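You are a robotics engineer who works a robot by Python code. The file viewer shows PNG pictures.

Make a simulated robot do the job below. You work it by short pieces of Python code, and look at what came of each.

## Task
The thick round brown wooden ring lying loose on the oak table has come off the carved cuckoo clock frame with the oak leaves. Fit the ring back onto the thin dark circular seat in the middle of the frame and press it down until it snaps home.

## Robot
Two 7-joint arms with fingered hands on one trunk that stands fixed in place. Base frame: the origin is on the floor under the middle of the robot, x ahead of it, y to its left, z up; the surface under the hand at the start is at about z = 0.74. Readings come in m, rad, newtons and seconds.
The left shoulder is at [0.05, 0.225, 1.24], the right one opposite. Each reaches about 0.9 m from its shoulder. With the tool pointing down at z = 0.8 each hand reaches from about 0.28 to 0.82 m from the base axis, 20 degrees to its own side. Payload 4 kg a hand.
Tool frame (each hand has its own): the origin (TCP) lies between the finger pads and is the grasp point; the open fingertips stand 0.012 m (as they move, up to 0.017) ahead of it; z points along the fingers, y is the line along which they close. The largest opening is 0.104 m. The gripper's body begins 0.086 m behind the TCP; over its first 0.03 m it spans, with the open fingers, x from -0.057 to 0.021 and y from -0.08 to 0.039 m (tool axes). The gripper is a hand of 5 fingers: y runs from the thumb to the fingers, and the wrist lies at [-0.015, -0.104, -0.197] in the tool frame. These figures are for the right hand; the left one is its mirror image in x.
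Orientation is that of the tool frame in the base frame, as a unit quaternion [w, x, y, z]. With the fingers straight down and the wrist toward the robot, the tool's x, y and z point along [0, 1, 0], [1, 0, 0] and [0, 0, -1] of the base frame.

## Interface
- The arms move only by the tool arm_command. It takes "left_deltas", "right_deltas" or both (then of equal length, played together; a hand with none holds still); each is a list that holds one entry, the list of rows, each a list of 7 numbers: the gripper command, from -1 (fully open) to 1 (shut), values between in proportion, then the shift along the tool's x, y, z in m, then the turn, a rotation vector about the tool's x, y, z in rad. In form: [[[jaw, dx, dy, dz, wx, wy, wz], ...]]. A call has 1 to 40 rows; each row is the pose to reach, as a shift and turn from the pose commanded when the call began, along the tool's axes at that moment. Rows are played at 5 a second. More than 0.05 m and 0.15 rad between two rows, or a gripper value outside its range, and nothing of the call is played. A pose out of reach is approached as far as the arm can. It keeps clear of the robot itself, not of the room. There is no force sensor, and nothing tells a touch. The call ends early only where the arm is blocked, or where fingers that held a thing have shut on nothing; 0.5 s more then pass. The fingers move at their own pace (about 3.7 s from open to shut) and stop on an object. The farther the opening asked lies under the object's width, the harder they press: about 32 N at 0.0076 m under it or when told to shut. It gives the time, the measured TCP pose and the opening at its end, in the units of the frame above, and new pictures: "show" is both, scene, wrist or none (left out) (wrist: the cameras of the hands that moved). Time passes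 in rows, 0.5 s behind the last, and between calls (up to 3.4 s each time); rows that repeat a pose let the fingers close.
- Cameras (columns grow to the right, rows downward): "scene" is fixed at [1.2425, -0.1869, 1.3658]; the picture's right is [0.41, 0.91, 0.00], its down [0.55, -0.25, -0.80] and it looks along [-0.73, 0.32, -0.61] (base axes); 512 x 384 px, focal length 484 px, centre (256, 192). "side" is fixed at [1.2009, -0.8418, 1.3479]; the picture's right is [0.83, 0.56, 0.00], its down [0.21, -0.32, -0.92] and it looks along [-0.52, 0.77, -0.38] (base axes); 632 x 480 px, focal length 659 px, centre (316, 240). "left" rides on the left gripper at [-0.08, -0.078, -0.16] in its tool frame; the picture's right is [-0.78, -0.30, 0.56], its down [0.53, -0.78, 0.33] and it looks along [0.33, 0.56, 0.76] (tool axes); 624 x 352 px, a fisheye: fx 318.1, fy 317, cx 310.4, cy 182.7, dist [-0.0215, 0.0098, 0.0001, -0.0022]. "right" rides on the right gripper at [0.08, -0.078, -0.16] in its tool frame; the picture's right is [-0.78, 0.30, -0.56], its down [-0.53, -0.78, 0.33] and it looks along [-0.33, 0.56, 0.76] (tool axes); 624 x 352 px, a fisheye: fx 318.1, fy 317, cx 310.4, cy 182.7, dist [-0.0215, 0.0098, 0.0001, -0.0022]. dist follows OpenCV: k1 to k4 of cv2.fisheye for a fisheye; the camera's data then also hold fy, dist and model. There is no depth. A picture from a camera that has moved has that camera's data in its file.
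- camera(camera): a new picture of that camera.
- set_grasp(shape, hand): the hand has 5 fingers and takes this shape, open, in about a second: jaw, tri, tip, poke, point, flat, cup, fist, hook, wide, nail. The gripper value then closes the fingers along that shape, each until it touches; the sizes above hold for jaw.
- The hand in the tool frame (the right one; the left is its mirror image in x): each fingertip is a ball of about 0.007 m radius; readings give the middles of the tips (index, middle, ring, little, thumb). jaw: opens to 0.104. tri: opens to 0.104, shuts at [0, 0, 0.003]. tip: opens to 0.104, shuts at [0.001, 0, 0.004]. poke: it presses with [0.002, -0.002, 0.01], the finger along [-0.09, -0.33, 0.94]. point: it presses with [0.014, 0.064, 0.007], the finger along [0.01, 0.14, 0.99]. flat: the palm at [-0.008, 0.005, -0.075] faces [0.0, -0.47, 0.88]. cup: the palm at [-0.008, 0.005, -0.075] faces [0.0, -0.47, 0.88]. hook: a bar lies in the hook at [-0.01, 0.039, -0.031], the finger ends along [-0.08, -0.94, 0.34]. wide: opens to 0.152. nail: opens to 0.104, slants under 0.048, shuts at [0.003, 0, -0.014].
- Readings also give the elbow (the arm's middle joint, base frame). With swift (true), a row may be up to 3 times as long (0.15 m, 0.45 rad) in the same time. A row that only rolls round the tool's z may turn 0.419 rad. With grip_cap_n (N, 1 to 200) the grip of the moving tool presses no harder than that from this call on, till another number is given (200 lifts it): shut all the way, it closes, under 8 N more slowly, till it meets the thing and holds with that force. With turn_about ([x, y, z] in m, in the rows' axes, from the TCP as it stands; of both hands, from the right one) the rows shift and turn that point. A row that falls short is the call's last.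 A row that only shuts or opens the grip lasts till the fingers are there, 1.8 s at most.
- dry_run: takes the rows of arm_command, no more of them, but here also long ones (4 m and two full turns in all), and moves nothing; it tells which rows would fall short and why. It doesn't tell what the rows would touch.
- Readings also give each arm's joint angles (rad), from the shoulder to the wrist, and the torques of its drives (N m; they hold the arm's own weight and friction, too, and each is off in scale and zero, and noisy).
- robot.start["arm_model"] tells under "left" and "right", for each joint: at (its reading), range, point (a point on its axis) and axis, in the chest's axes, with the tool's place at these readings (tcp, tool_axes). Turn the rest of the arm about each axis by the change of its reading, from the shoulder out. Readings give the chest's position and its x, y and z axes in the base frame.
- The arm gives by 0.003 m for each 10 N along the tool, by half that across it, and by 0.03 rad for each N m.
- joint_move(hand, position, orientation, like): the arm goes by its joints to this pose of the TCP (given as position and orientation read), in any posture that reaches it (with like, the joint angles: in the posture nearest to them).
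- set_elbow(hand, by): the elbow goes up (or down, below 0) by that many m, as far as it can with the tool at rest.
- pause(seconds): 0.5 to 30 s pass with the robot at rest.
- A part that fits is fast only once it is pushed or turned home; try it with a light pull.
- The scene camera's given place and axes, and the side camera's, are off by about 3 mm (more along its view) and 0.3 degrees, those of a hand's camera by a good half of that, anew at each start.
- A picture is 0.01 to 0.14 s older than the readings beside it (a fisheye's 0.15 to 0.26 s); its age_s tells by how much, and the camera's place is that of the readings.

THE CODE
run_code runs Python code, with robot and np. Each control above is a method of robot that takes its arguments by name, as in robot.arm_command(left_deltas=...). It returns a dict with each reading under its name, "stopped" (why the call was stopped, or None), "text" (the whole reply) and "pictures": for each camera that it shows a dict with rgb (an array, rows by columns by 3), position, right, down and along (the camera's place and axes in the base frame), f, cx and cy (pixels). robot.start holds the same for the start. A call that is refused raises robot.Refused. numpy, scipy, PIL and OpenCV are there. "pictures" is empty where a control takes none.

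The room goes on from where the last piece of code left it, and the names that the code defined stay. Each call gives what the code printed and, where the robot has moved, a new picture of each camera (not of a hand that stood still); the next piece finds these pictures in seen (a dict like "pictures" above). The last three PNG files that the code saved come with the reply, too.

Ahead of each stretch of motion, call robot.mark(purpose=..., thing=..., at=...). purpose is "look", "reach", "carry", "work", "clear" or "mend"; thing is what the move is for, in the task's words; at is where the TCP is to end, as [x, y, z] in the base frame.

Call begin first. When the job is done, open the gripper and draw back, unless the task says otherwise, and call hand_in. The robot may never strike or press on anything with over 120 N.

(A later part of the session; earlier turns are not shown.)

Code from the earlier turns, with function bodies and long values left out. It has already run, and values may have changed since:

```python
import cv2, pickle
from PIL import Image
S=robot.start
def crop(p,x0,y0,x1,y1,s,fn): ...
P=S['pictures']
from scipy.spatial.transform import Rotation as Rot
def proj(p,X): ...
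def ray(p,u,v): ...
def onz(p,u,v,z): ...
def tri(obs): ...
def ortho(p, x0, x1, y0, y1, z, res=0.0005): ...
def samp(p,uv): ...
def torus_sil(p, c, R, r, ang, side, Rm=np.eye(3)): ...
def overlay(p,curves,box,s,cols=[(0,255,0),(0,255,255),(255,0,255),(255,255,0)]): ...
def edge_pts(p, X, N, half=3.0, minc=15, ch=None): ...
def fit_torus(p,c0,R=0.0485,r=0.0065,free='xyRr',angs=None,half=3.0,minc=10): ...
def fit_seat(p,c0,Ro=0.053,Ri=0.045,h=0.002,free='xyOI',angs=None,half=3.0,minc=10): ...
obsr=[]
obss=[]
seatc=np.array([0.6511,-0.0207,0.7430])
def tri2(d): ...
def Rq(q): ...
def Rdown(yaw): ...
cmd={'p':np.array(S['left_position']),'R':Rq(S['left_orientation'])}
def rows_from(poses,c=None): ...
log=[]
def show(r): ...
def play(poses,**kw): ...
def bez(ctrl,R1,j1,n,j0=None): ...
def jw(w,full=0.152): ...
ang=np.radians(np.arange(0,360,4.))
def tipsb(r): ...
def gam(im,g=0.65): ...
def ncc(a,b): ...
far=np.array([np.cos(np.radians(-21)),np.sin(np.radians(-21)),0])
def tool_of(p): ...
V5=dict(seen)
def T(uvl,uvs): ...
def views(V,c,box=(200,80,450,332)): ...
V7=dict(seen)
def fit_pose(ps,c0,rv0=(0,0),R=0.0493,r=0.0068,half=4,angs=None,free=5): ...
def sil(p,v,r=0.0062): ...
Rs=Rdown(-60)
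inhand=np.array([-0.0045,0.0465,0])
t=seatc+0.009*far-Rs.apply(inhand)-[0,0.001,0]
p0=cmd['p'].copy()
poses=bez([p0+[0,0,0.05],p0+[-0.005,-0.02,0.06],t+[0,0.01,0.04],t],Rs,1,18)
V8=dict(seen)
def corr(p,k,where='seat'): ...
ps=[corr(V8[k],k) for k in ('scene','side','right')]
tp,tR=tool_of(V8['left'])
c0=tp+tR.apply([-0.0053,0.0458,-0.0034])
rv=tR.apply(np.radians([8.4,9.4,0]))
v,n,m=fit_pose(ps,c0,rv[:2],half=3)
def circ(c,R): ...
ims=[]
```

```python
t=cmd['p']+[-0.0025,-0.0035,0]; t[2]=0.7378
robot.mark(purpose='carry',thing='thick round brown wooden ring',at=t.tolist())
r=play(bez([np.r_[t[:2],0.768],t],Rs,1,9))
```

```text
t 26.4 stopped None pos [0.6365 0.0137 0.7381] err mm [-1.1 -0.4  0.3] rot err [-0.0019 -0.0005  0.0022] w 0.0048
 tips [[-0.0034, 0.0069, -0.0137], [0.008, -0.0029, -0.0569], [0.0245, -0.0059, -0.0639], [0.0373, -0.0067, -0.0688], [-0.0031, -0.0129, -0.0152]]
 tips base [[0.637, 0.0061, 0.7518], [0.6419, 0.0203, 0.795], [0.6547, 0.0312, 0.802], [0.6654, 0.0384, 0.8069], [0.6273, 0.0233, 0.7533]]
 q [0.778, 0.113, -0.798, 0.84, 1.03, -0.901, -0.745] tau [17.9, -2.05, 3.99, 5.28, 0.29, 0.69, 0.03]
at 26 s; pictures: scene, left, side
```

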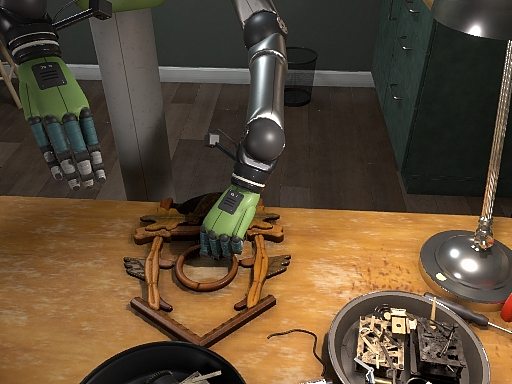

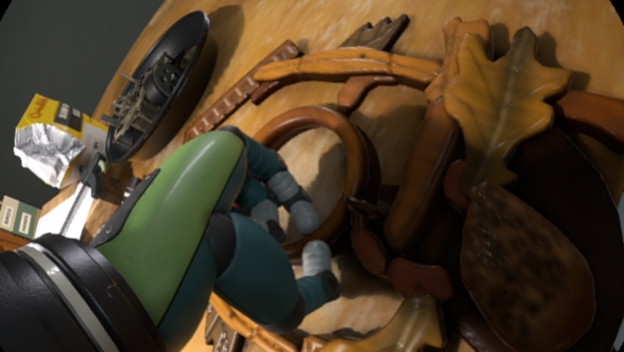

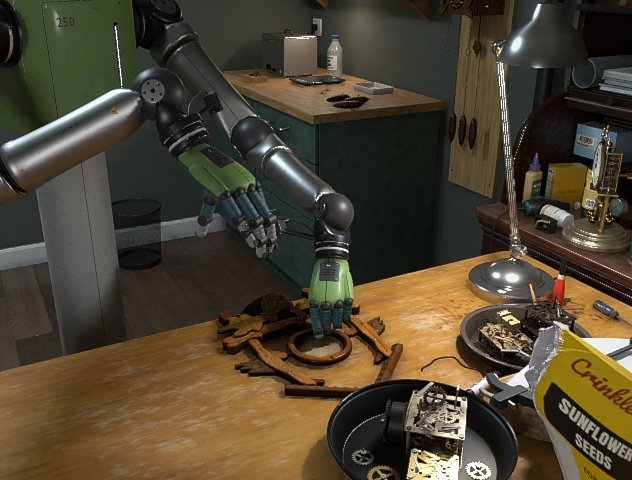

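```python
def grab():
    V={k:robot.camera(camera=k)['pictures'][k] for k in ('left','scene','side','right')}
    for k in V:
        V[k]['rgb']=np.mean([V[k]['rgb']]+[robot.camera(camera=k)['pictures'][k]['rgb'] for i in range(3)],0).round().astype(np.uint8)
    return V
def look(V,v=None,box=(220,80,470,332)):
    ps=[corr(V[k],k) for k in ('scene','side','right')]
    Image.fromarray(gam(overlay(V['left'],[],box,4),0.5)).save('a.png')
    ims=[];ims2=[]
    for q in ps:
        u,w=proj(q,seatc).round().astype(int); b=(u-50,w-50,u+50,w+50)
        ims.append(overlay(q,[],b,5)); ims2.append(overlay(q,(sil(q,v,0.0066) if v is not None else [])+[circ(seatc,0.053),circ(seatc,0.0458)],b,5))
    Image.fromarray(gam(np.vstack([np.hstack(ims),np.hstack(ims2)]))).save('b.png')
V9=grab(); ps=[corr(V9[k],k) for k in ('scene','side','right')]
v,n,m=fit_pose(ps,[0.659,-0.025,0.75],(0,0),half=3); print(v,n,m,v[:3]-seatc)
look(V9,v)
```

```text
[ 0.66019578 -0.02408001  0.74805944  0.00686867 -0.0095177 ] 379 0.46702078933866853 [ 0.00909578 -0.00338001  0.00505944]
at 26 s; pictures: a.png, b.png
```

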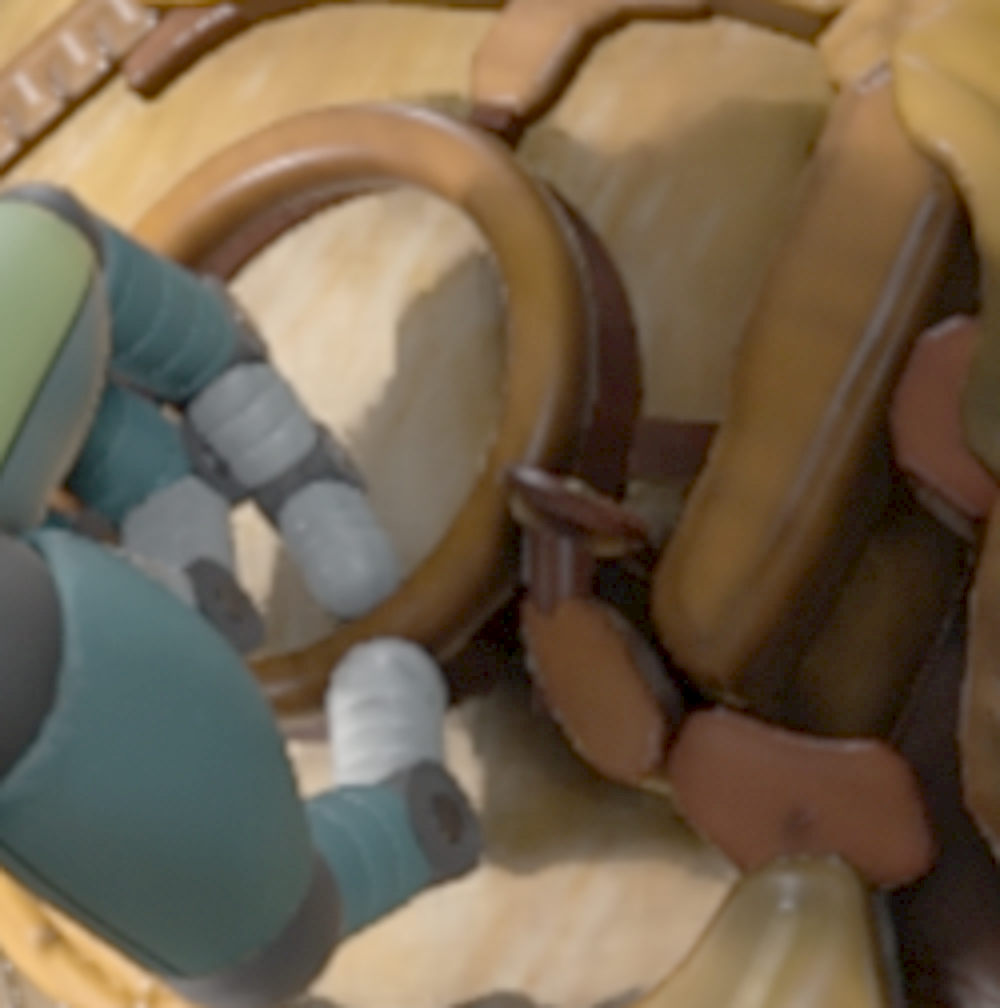

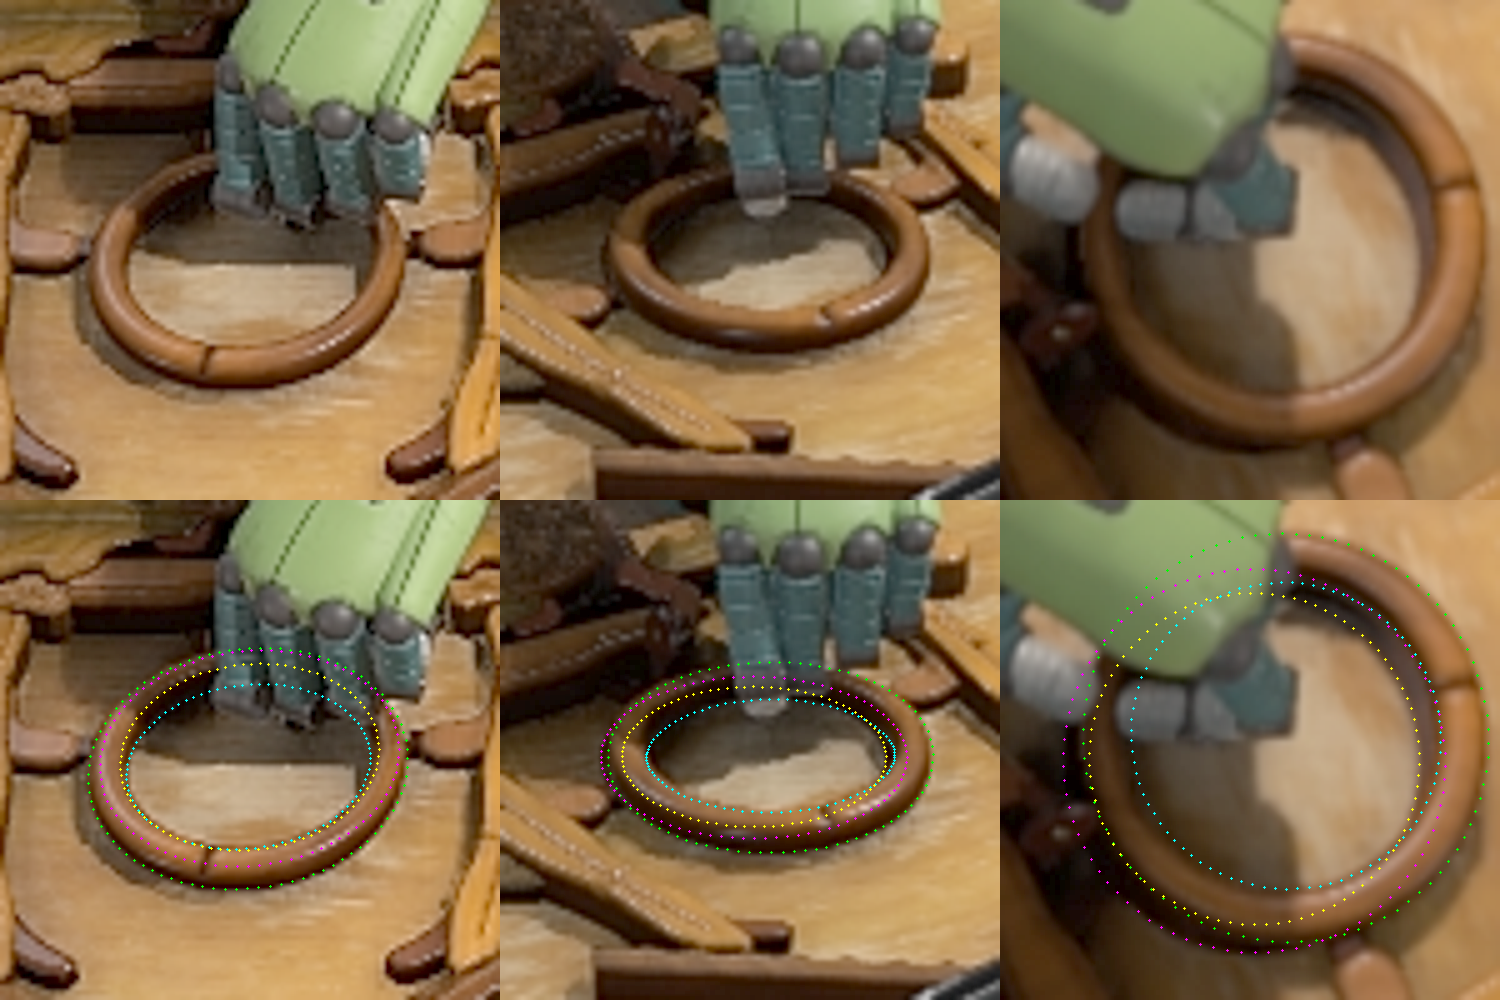

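```python
t=cmd['p']+[-0.0088,0.0033,-0.0003]
robot.mark(purpose='carry',thing='thick round brown wooden ring',at=t.tolist())
r=play(bez([t],Rs,1,5))
V10=grab(); ps=[corr(V10[k],k) for k in ('scene','side','right')]
v,n,m=fit_pose(ps,[0.6515,-0.021,0.749],(0,0),half=3); print(v,n,m,v[:3]-seatc)
look(V10,v)
```

```text
t 27.6 stopped None pos [0.6289 0.0158 0.7379] err mm [ 0.1 -1.6  0.4] rot err [-0.0014 -0.0024  0.0022] w 0.0053
 tips [[-0.0036, 0.008, -0.0138], [0.008, -0.0029, -0.0569], [0.0245, -0.0059, -0.0639], [0.0373, -0.0067, -0.0688], [-0.0031, -0.0129, -0.0152]]
 tips base [[0.6298, 0.0071, 0.7517], [0.6342, 0.0224, 0.7948], [0.647, 0.0333, 0.8018], [0.6576, 0.0404, 0.8067], [0.6197, 0.0254, 0.7531]]
 q [0.75, 0.141, -0.801, 0.906, 1.012, -0.909, -0.712] tau [15.36, -0.28, 3.46, 4.27, 0.18, 0.05, 0.08]
[ 0.65283067 -0.0196086   0.74538204  0.01578247 -0.07793046] 436 0.5787709239258858 [0.00173067 0.0010914  0.00238204]
at 28 s; pictures: scene, left, side, a.png, b.png
```

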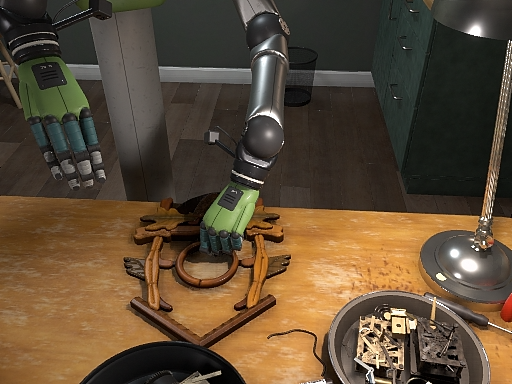

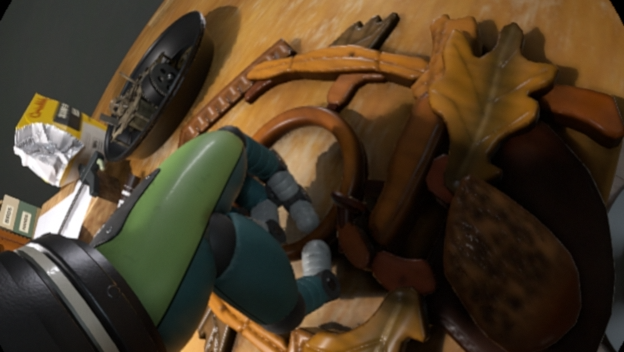

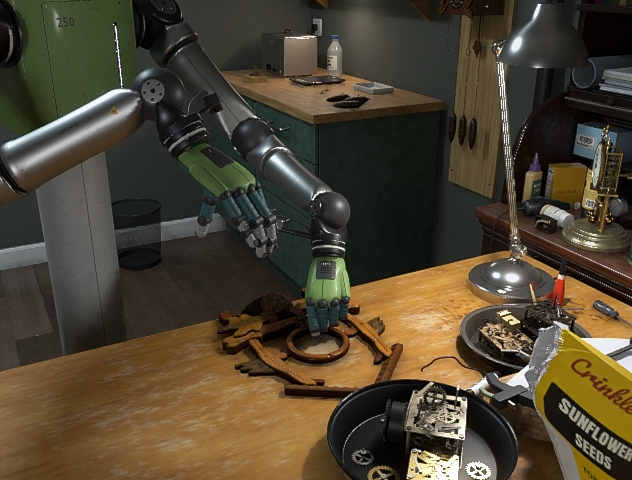

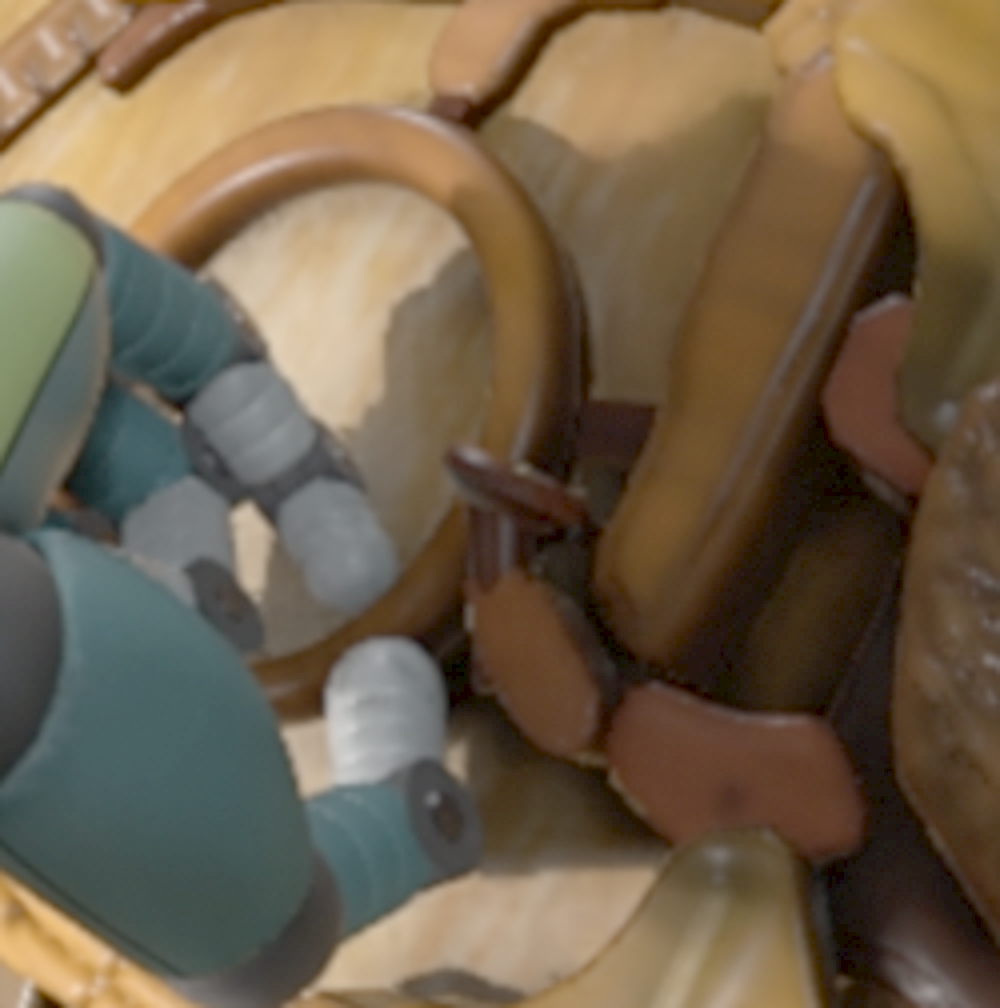

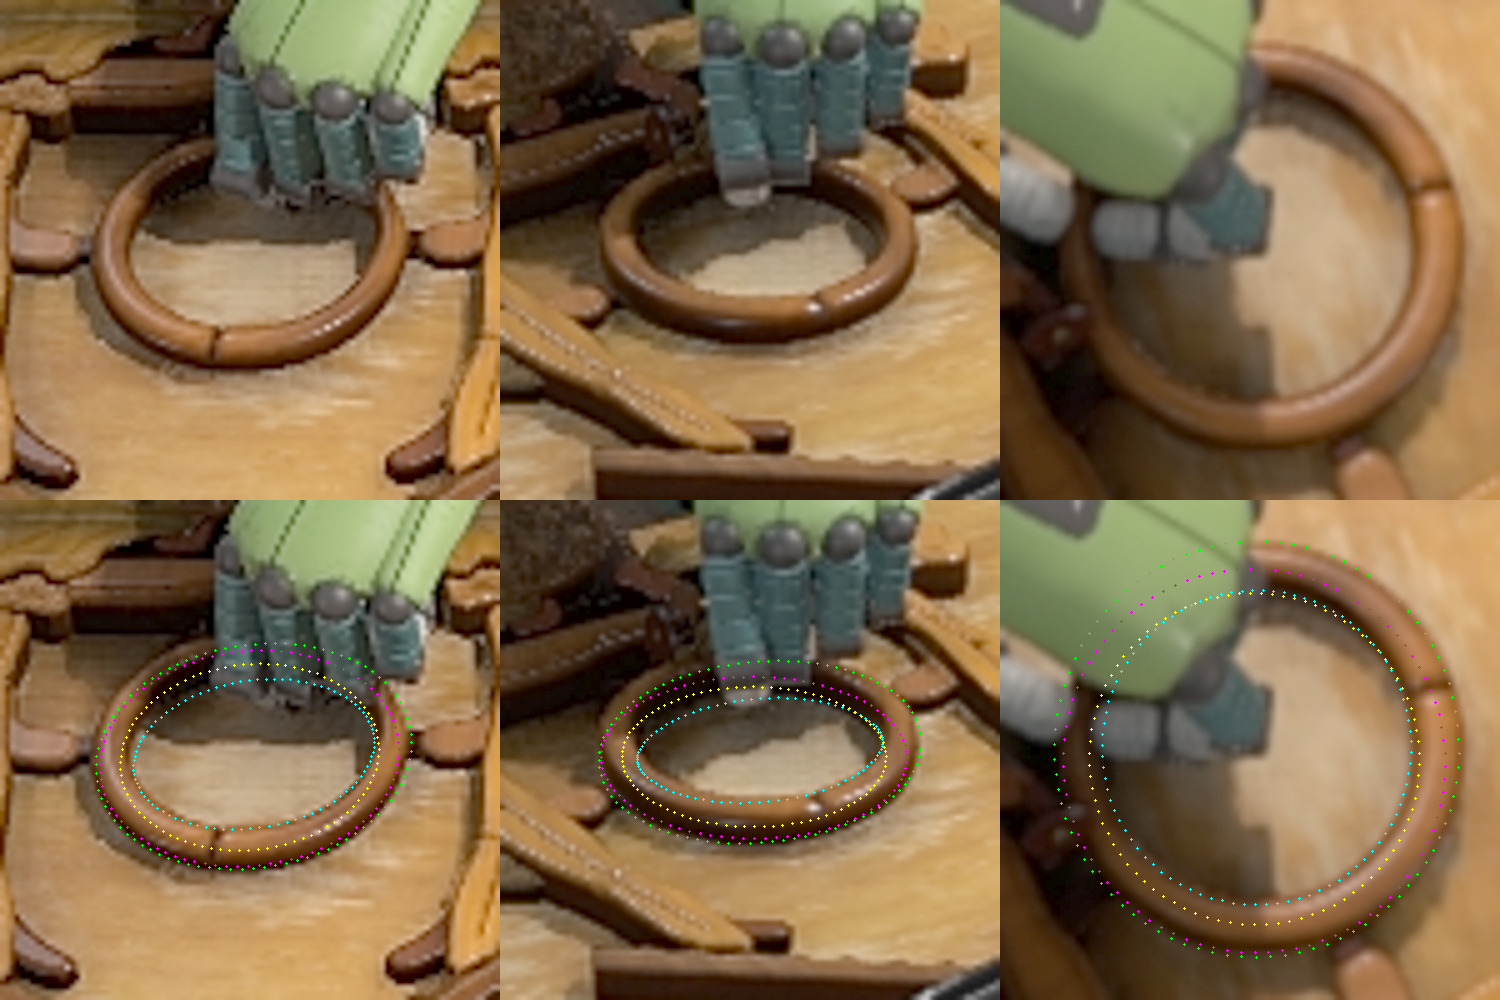

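```python
AM=S['arm_model']['left']
def fk(q):
    pts=np.array(AM['point'])+[0,0,1.24]; ax=np.array(AM['axis']); tcp=np.array(AM['tcp'])+[0,0,1.24]; T=np.array(AM['tool_axes'])
    for i in range(7):
        R=Rot.from_rotvec(ax[i]/np.linalg.norm(ax[i])*(q[i]-AM['at'][i]))
        pts[i+1:]=pts[i]+R.apply(pts[i+1:]-pts[i]) if i<6 else pts[i+1:]; ax[i+1:]=R.apply(ax[i+1:]) if i<6 else ax[i+1:]
        tcp=pts[i]+R.apply(tcp-pts[i]); T=R.apply(T)
    return pts,ax,tcp,T
def jac(q,off=(0,0,0)):
    pts,ax,tcp,T=fk(q); return np.cross(ax,tcp+np.array(off)-pts)
for r in log: print(r['clock'],np.round(fk(r['left_joint angles'])[2]-r['left_position'],4),r['left_joint torques'])
J=jac(log[-1]['left_joint angles'],(0,0,0.014)); print(np.round(J,3))
d=np.array(log[-1]['left_joint torques'])-log[-2]['left_joint torques']; W=1/np.array([1,1,.5,.5,.12,.12,.1])
print('F on hand',np.linalg.lstsq(J*W[:,None],-d*W,rcond=None)[0])
b=fit_seat(V8['left'],[0.651,-0.020,0.741],Ro=0.053,Ri=0.0458,h=0.003,free='xyz',half=4,minc=3,angs=np.radians(np.r_[95:140:2,175:245:2,-75:-40:2])); print(b)
dl=np.array([b[0][k] for k in 'xyz'])-seatc
def orth4(V,z=0.7495,fn='a.png'):
    pl=dict(V['left']); pl['position']=pl['position']-dl
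    ims=[]
    for q in [corr(V[k],k) for k in ('scene','side','right')]+[pl]:
        res=0.00025;H=0.075
        im=gam(ortho(q,seatc[0]-H,seatc[0]+H,seatc[1]-H,seatc[1]+H,z,res)[:600,:600],0.55).copy()
        for X in sil(q,np.r_[seatc[:2],z,0,0],0.0062):
            d=X-q['position']; Y=q['position']+d*((z-q['position'][2])/d[:,2:])
            for x,y,_ in Y: cv2.circle(im,(int(round(300-(y-seatc[1])/res)),int(round(300-(x-seatc[0])/res))),1,(0,255,0),-1)
        ims.append(im)
    Image.fromarray(np.vstack([np.hstack(ims[:2]),np.hstack(ims[2:])])).save(fn)
orth4(V10)
```

```text
4.8 [-0.0008 -0.0012 -0.0005] [20.9, -0.04, 3.91, 5.01, -0.05, 0.96, 0.07]
6.6 [ 0.0003 -0.0003 -0.0004] [20.72, -0.37, 2.53, 5.16, 0.09, 0.92, 0.05]
7.9 [ 0.0012  0.0001 -0.0001] [19.29, -0.42, 2.11, 4.31, 0.07, 0.7, -0.02]
10.1 [-0.0007  0.0006 -0.0006] [19.76, 0.95, 4.67, 4.77, 0.15, 0.76, 0.06]
14.3 [-0.0009 -0.      0.0006] [19.16, 1.59, 3.94, 5.42, 0.19, 0.77, 0.1]
16.6 [ 0.0004 -0.0003  0.    ] [18.64, 1.55, 3.02, 4.01, 0.08, 0.62, 0.01]
18.5 [ 0.0004 -0.0004 -0.0001] [17.58, 1.36, 2.34, 3.41, 0.21, 0.19, -0.06]
20.5 [-0.002  -0.0001 -0.001 ] [19.62, 1.29, 3.56, 5.17, 0.25, 0.75, 0.05]
24.4 [-0.0001  0.0002 -0.0009] [17.84, -0.78, 4.63, 5.73, 0.32, 0.75, 0.05]
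26.4 [ 0.0004 -0.0007 -0.0001] [17.9, -2.05, 3.99, 5.28, 0.29, 0.69, 0.03]
27.6 [-0.0007  0.0009 -0.0003] [15.36, -0.28, 3.46, 4.27, 0.18, 0.05, 0.08]
[[ 0.488  0.     0.578]
 [ 0.142  0.751 -0.152]
 [ 0.22   0.089  0.222]
 [ 0.031 -0.297  0.339]
 [-0.074 -0.154  0.067]
 [ 0.191 -0.056  0.071]
 [-0.017 -0.024  0.009]]
F on hand [ 2.54693857 -1.63386185  1.23077055]
({'x': 0.6528, 'y': -0.0221, 'z': 0.7381, 'O': 0.053, 'I': 0.0458, 'h': 0.003}, 146, 0.1)
at 28 s; pictures: a.png
```

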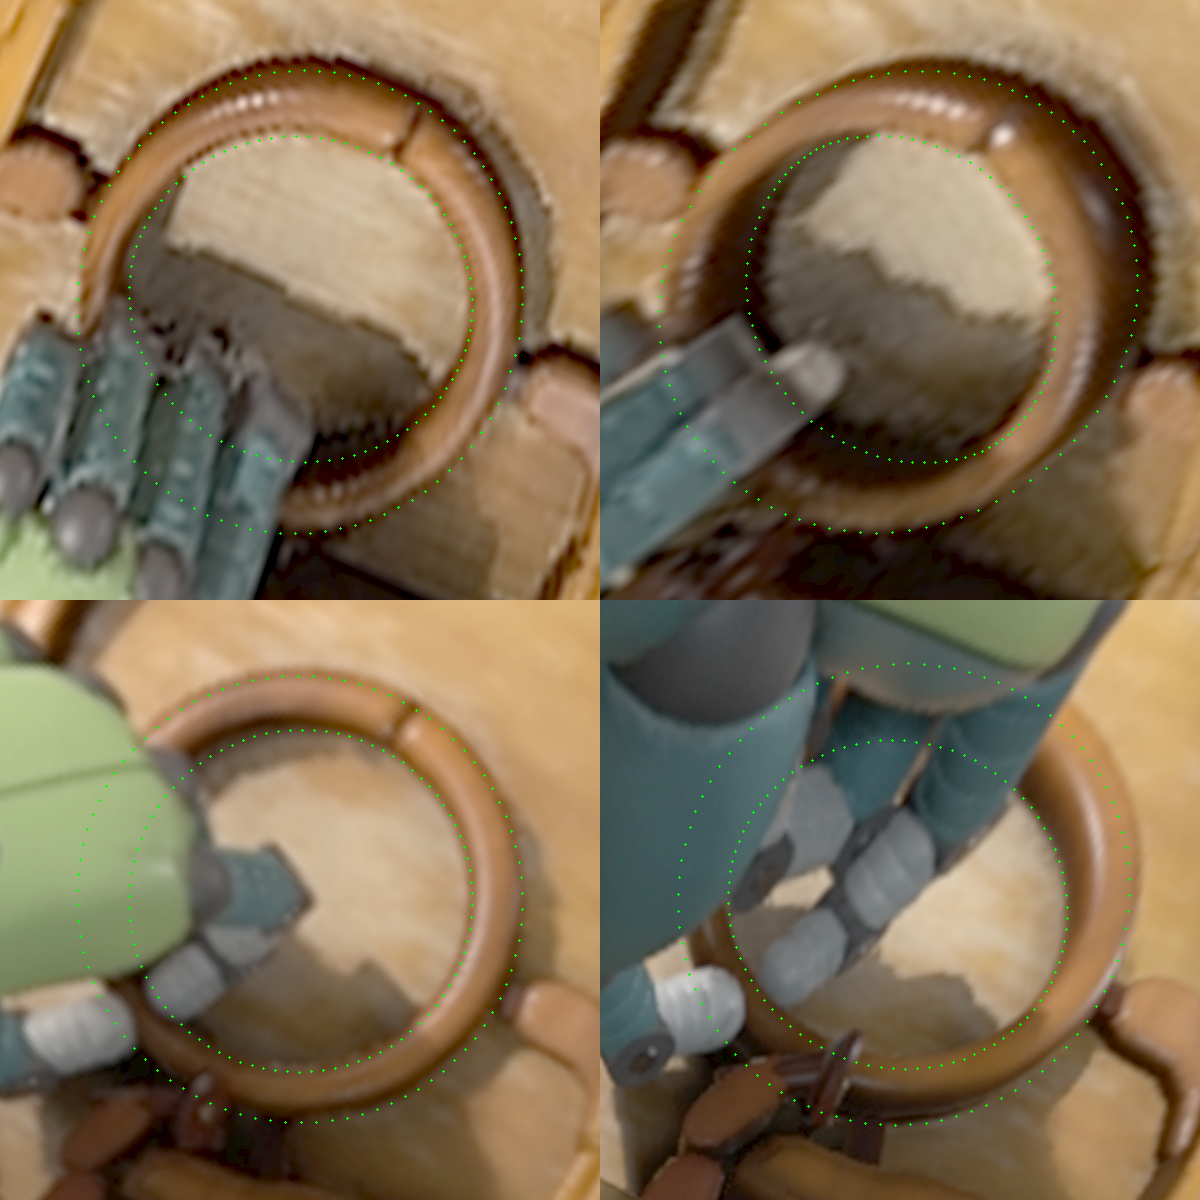

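```python
def shift(A,B,box):
    x0,y0,x1,y1=box
    def f(p):
        g=np.log(p['rgb'].astype(np.float32).mean(2)+8); return g-cv2.GaussianBlur(g,(0,0),2.5)
    a=f(A)[y0:y1,x0:x1]; b=f(B)[y0-6:y1+6,x0-6:x1+6]
    m=cv2.matchTemplate(cv2.resize(b,None,fx=8,fy=8,interpolation=cv2.INTER_CUBIC),cv2.resize(a,None,fx=8,fy=8,interpolation=cv2.INTER_CUBIC),cv2.TM_CCOEFF_NORMED)
    _,s,_,l=cv2.minMaxLoc(m); return np.array(l)/8-6,round(s,2)
def frame_moved(V):
    print('frame shift px',shift(P['scene'],V['scene'],(128,292,280,345)),shift(P['scene'],V['scene'],(245,195,292,290)),shift(P['right'],V['right'],(115,185,230,290)),shift(P['right'],V['right'],(35,225,140,318)))
frame_moved(V10)
t=cmd['p']+[-0.0022,0.0004,-0.001]
robot.mark(purpose='carry',thing='thick round brown wooden ring',at=t.tolist())
r=play(bez([t],Rs,1,3))
V11=grab(); frame_moved(V11); orth4(V11)
Image.fromarray(gam(overlay(V11['left'],[],(220,80,470,332),4),0.5)).save('b.png')
```

```text
frame shift px (array([0., 0.]), 0.99) (array([0., 0.]), 0.94) (array([0.125, 0.125]), 0.75) (array([0.125, 0.125]), 0.85)
t 28.3 stopped None pos [0.6273 0.0173 0.7375] err mm [ 0.7 -0.5  1. ] rot err [-0.0019 -0.0005  0.0003] w 0.0055
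 tips [[-0.0036, 0.008, -0.0138], [0.008, -0.0029, -0.0569], [0.0245, -0.0059, -0.0639], [0.0373, -0.0067, -0.0688], [-0.0031, -0.0129, -0.0152]]
 tips base [[0.6282, 0.0086, 0.7513], [0.6327, 0.0239, 0.7944], [0.6455, 0.0348, 0.8014], [0.6562, 0.0419, 0.8063], [0.6182, 0.0269, 0.7527]]
 q [0.747, 0.143, -0.803, 0.915, 1.009, -0.909, -0.709] tau [14.49, 0.36, 3.03, 3.25, -0.03, -0.11, -0.02]
frame shift px (array([0., 0.]), 0.99) (array([0., 0.]), 0.95) (array([0., 0.]), 0.72) (array([0., 0.]), 0.85)
at 28 s; pictures: scene, side, a.png, b.png
```

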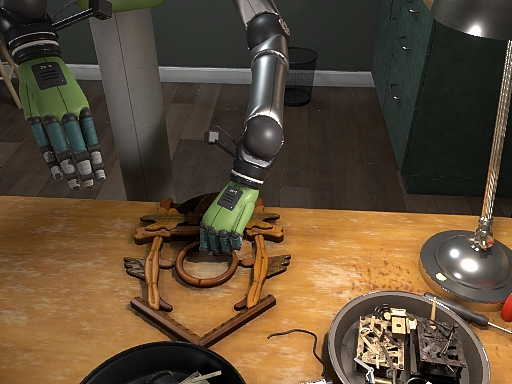

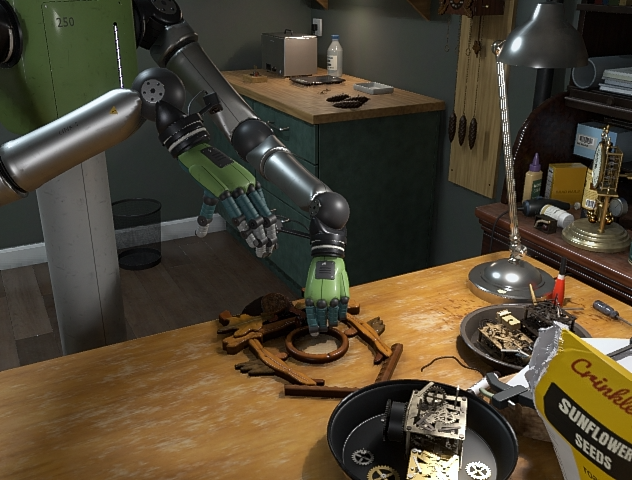

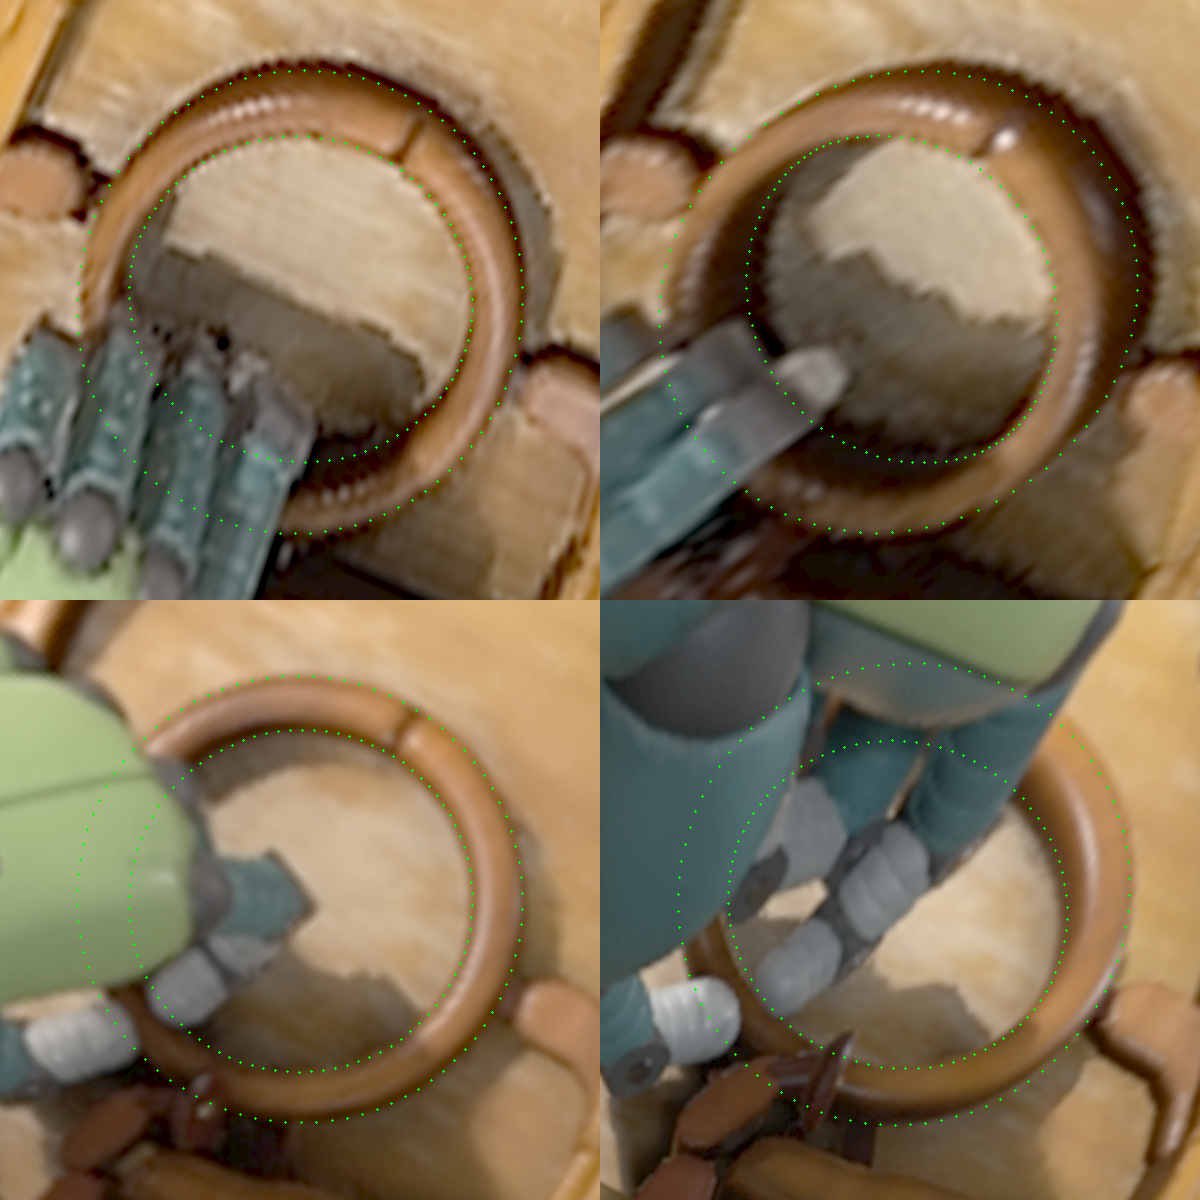

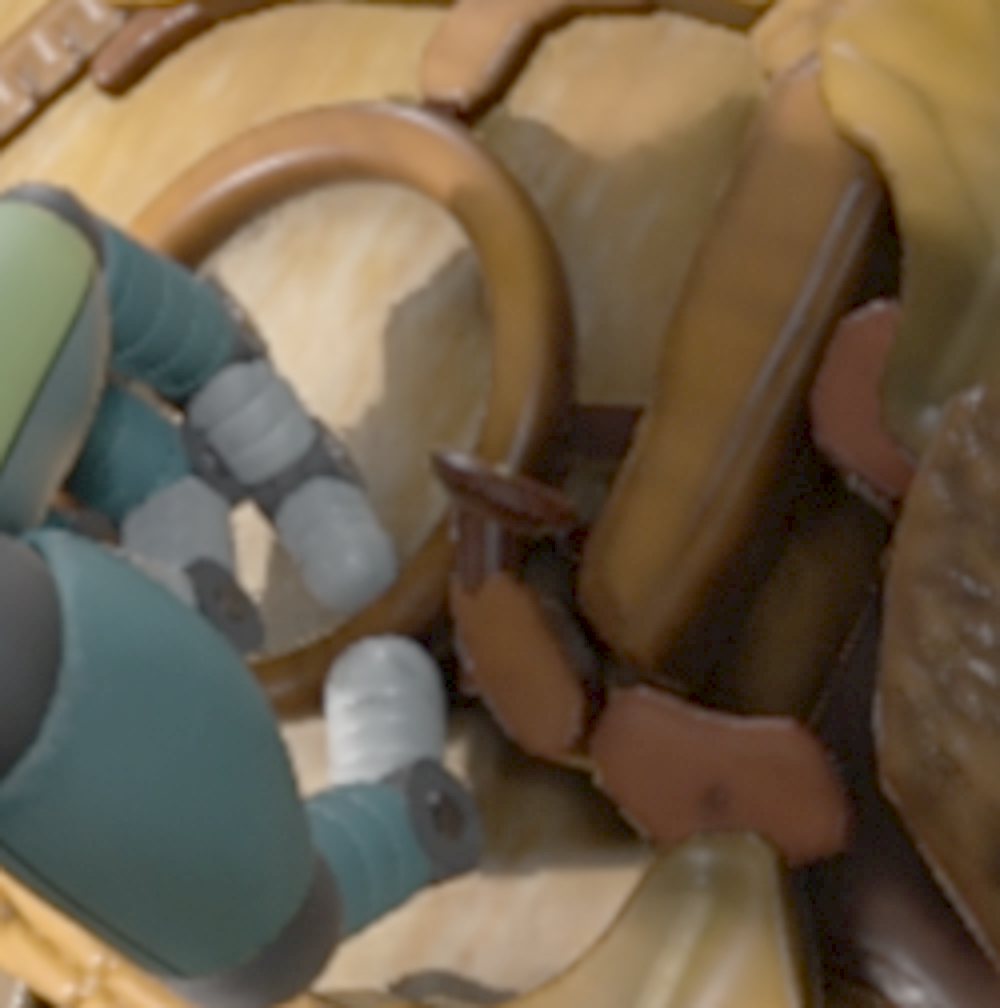

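```python
seat_tcp=cmd['p'].copy(); tau0=np.array([16.9,-0.9,3.8,4.8,0.25,0.6,0.04])
def force(r,tau0=tau0,off=(0,0,0.014)):
    J=jac(r['left_joint angles'],off); d=np.array(r['left_joint torques'])-tau0; W=1/np.array([1,1,.5,.5,.2,.2,.2])
    return np.round(np.linalg.lstsq(J*W[:,None],-d*W,rcond=None)[0],1)
print(force(log[-1]))
t=seat_tcp+[0,0,-0.008]
robot.mark(purpose='work',thing='thick round brown wooden ring',at=t.tolist())
r=play(bez([t],Rs,1,6),grip_cap_n=15); print('F',force(r))
V12=grab(); frame_moved(V12); orth4(V12)
Image.fromarray(gam(overlay(V12['left'],[],(220,80,470,332),4),0.5)).save('b.png')
```

```text
[ 2.2 -1.9  2.5]
t 29.6 stopped None pos [0.6269 0.0158 0.7357] err mm [ 0.3 -2.   7.2] rot err [-0.0033 -0.003   0.0047] w 0.0061
 tips [[-0.0041, 0.0076, -0.0153], [0.0078, -0.0016, -0.0589], [0.0248, -0.004, -0.065], [0.037, -0.0046, -0.0697], [-0.0016, -0.0138, -0.0164]]
 tips base [[0.6271, 0.0072, 0.751], [0.6327, 0.0213, 0.7946], [0.6461, 0.032, 0.8007], [0.6563, 0.0387, 0.8054], [0.6185, 0.027, 0.752]]
 q [0.745, 0.141, -0.801, 0.906, 1.011, -0.901, -0.716] tau [10.63, -1.42, 1.13, 1.25, -0.41, 0.39, -0.06]
F [-3.2  3.6 13.9]
frame shift px (array([ 0.   , -0.125]), 0.98) (array([ 0.   , -0.125]), 0.94) (array([0.125, 0.   ]), 0.72) (array([0.25, 0.  ]), 0.86)
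at 30 s; pictures: scene, side, a.png, b.png
```

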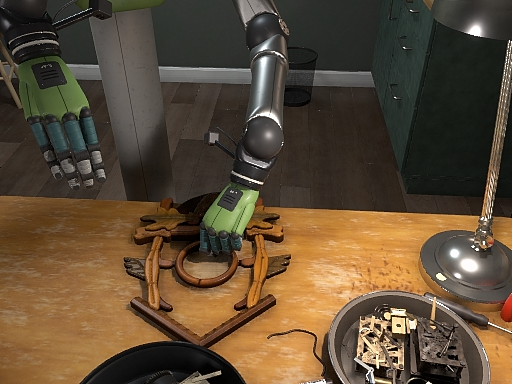

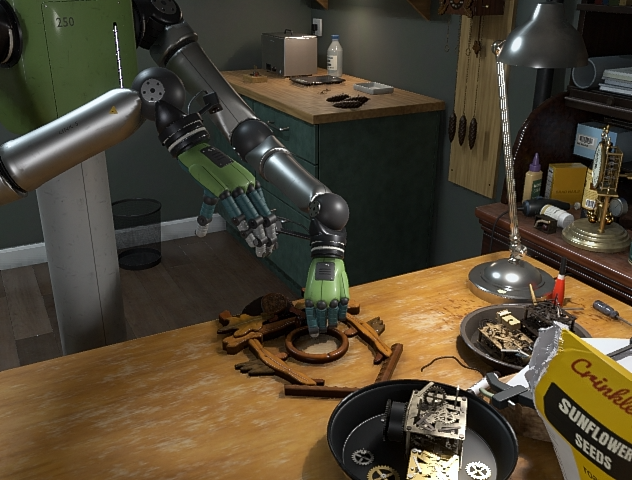

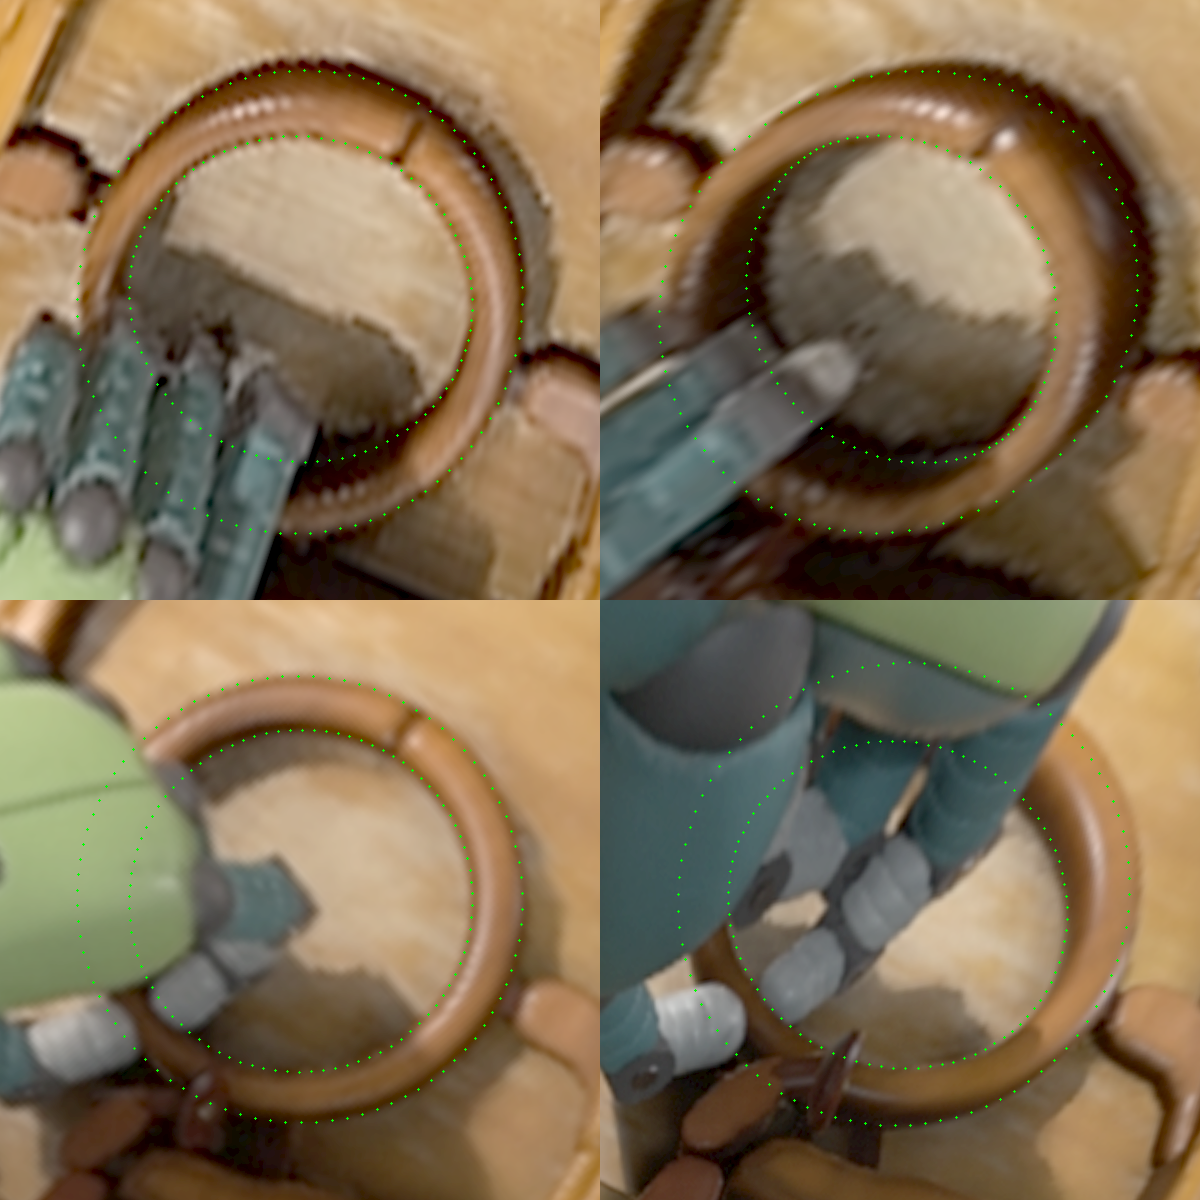

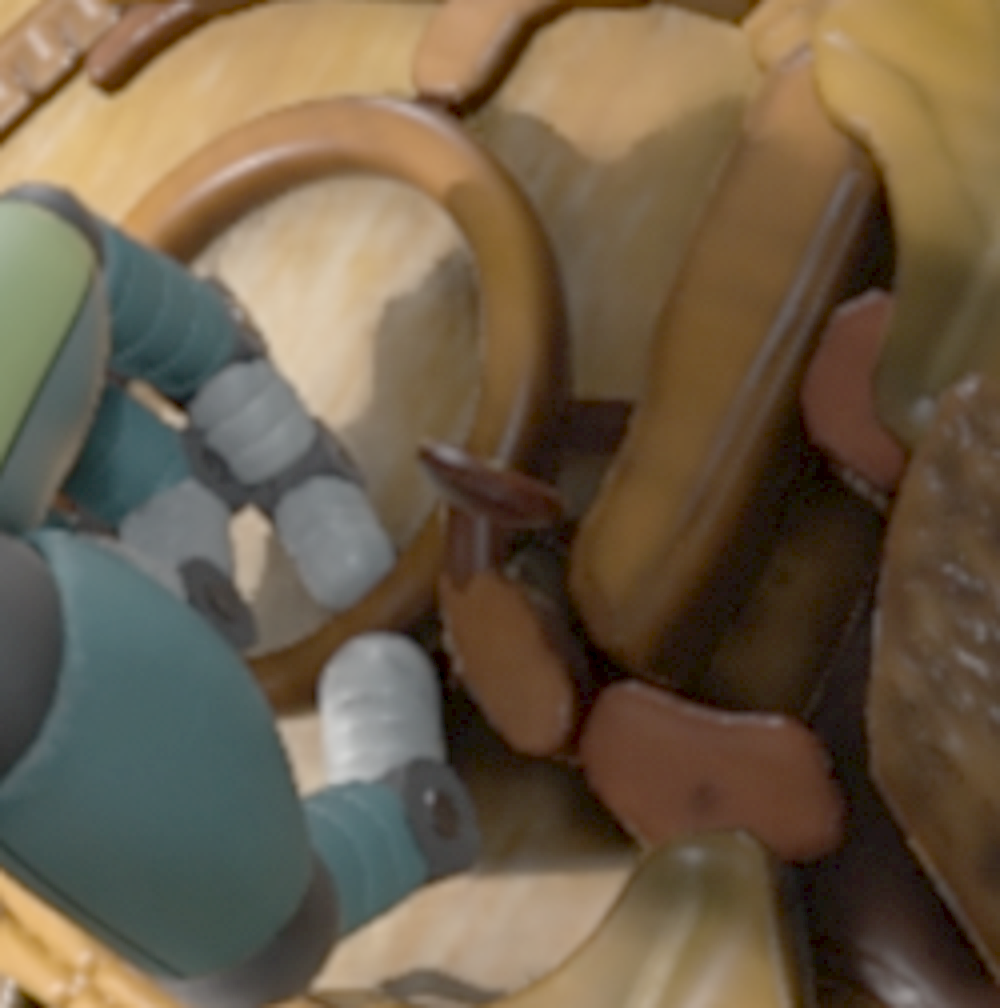

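```python
def ring_moved(A,B):
    print('ring shift px',shift(A['scene'],B['scene'],(182,276,226,292)),shift(A['side'],B['side'],(292,350,345,366)),shift(A['right'],B['right'],(145,150,170,205)))
ring_moved(V11,V12)
t=seat_tcp+[0,0.0005,-0.0165]
robot.mark(purpose='work',thing='thick round brown wooden ring',at=t.tolist())
r=play(bez([t],Rs,1,5),grip_cap_n=25); print('F',force(r))
V13=grab(); frame_moved(V13); ring_moved(V11,V13); orth4(V13)
Image.fromarray(gam(overlay(V13['left'],[],(220,80,470,332),4),0.5)).save('b.png')
```

```text
ring shift px (array([0., 0.]), 0.98) (array([0., 0.]), 0.99) (array([0.125, 0.125]), 0.99)
t 30.7 stopped None pos [0.6272 0.0166 0.7341] err mm [ 0.6 -1.7 14.1] rot err [-0.0081 -0.0084  0.0003] w 0.0079
 tips [[-0.0041, 0.0076, -0.0153], [0.0078, -0.0016, -0.0589], [0.0248, -0.004, -0.065], [0.037, -0.0046, -0.0697], [-0.0034, -0.0118, -0.0171]]
 tips base [[0.6273, 0.0081, 0.7495], [0.6327, 0.0224, 0.793], [0.6461, 0.033, 0.7991], [0.6564, 0.0397, 0.8039], [0.6182, 0.0253, 0.7511]]
 q [0.744, 0.136, -0.796, 0.892, 1.021, -0.89, -0.737] tau [6.13, 0.25, -0.1, -2.0, -1.18, 0.28, -0.18]
F [-6.2  4.  23.6]
frame shift px (array([ 0.   , -0.125]), 0.97) (array([ 0.   , -0.125]), 0.93) (array([ 0.  , -0.25]), 0.72) (array([ 0.25 , -0.375]), 0.86)
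ring shift px (array([ 0.   , -0.125]), 0.98) (array([0., 0.]), 0.99) (array([ 0.125, -0.125]), 0.99)
at 31 s; pictures: scene, side, a.png, b.png
```

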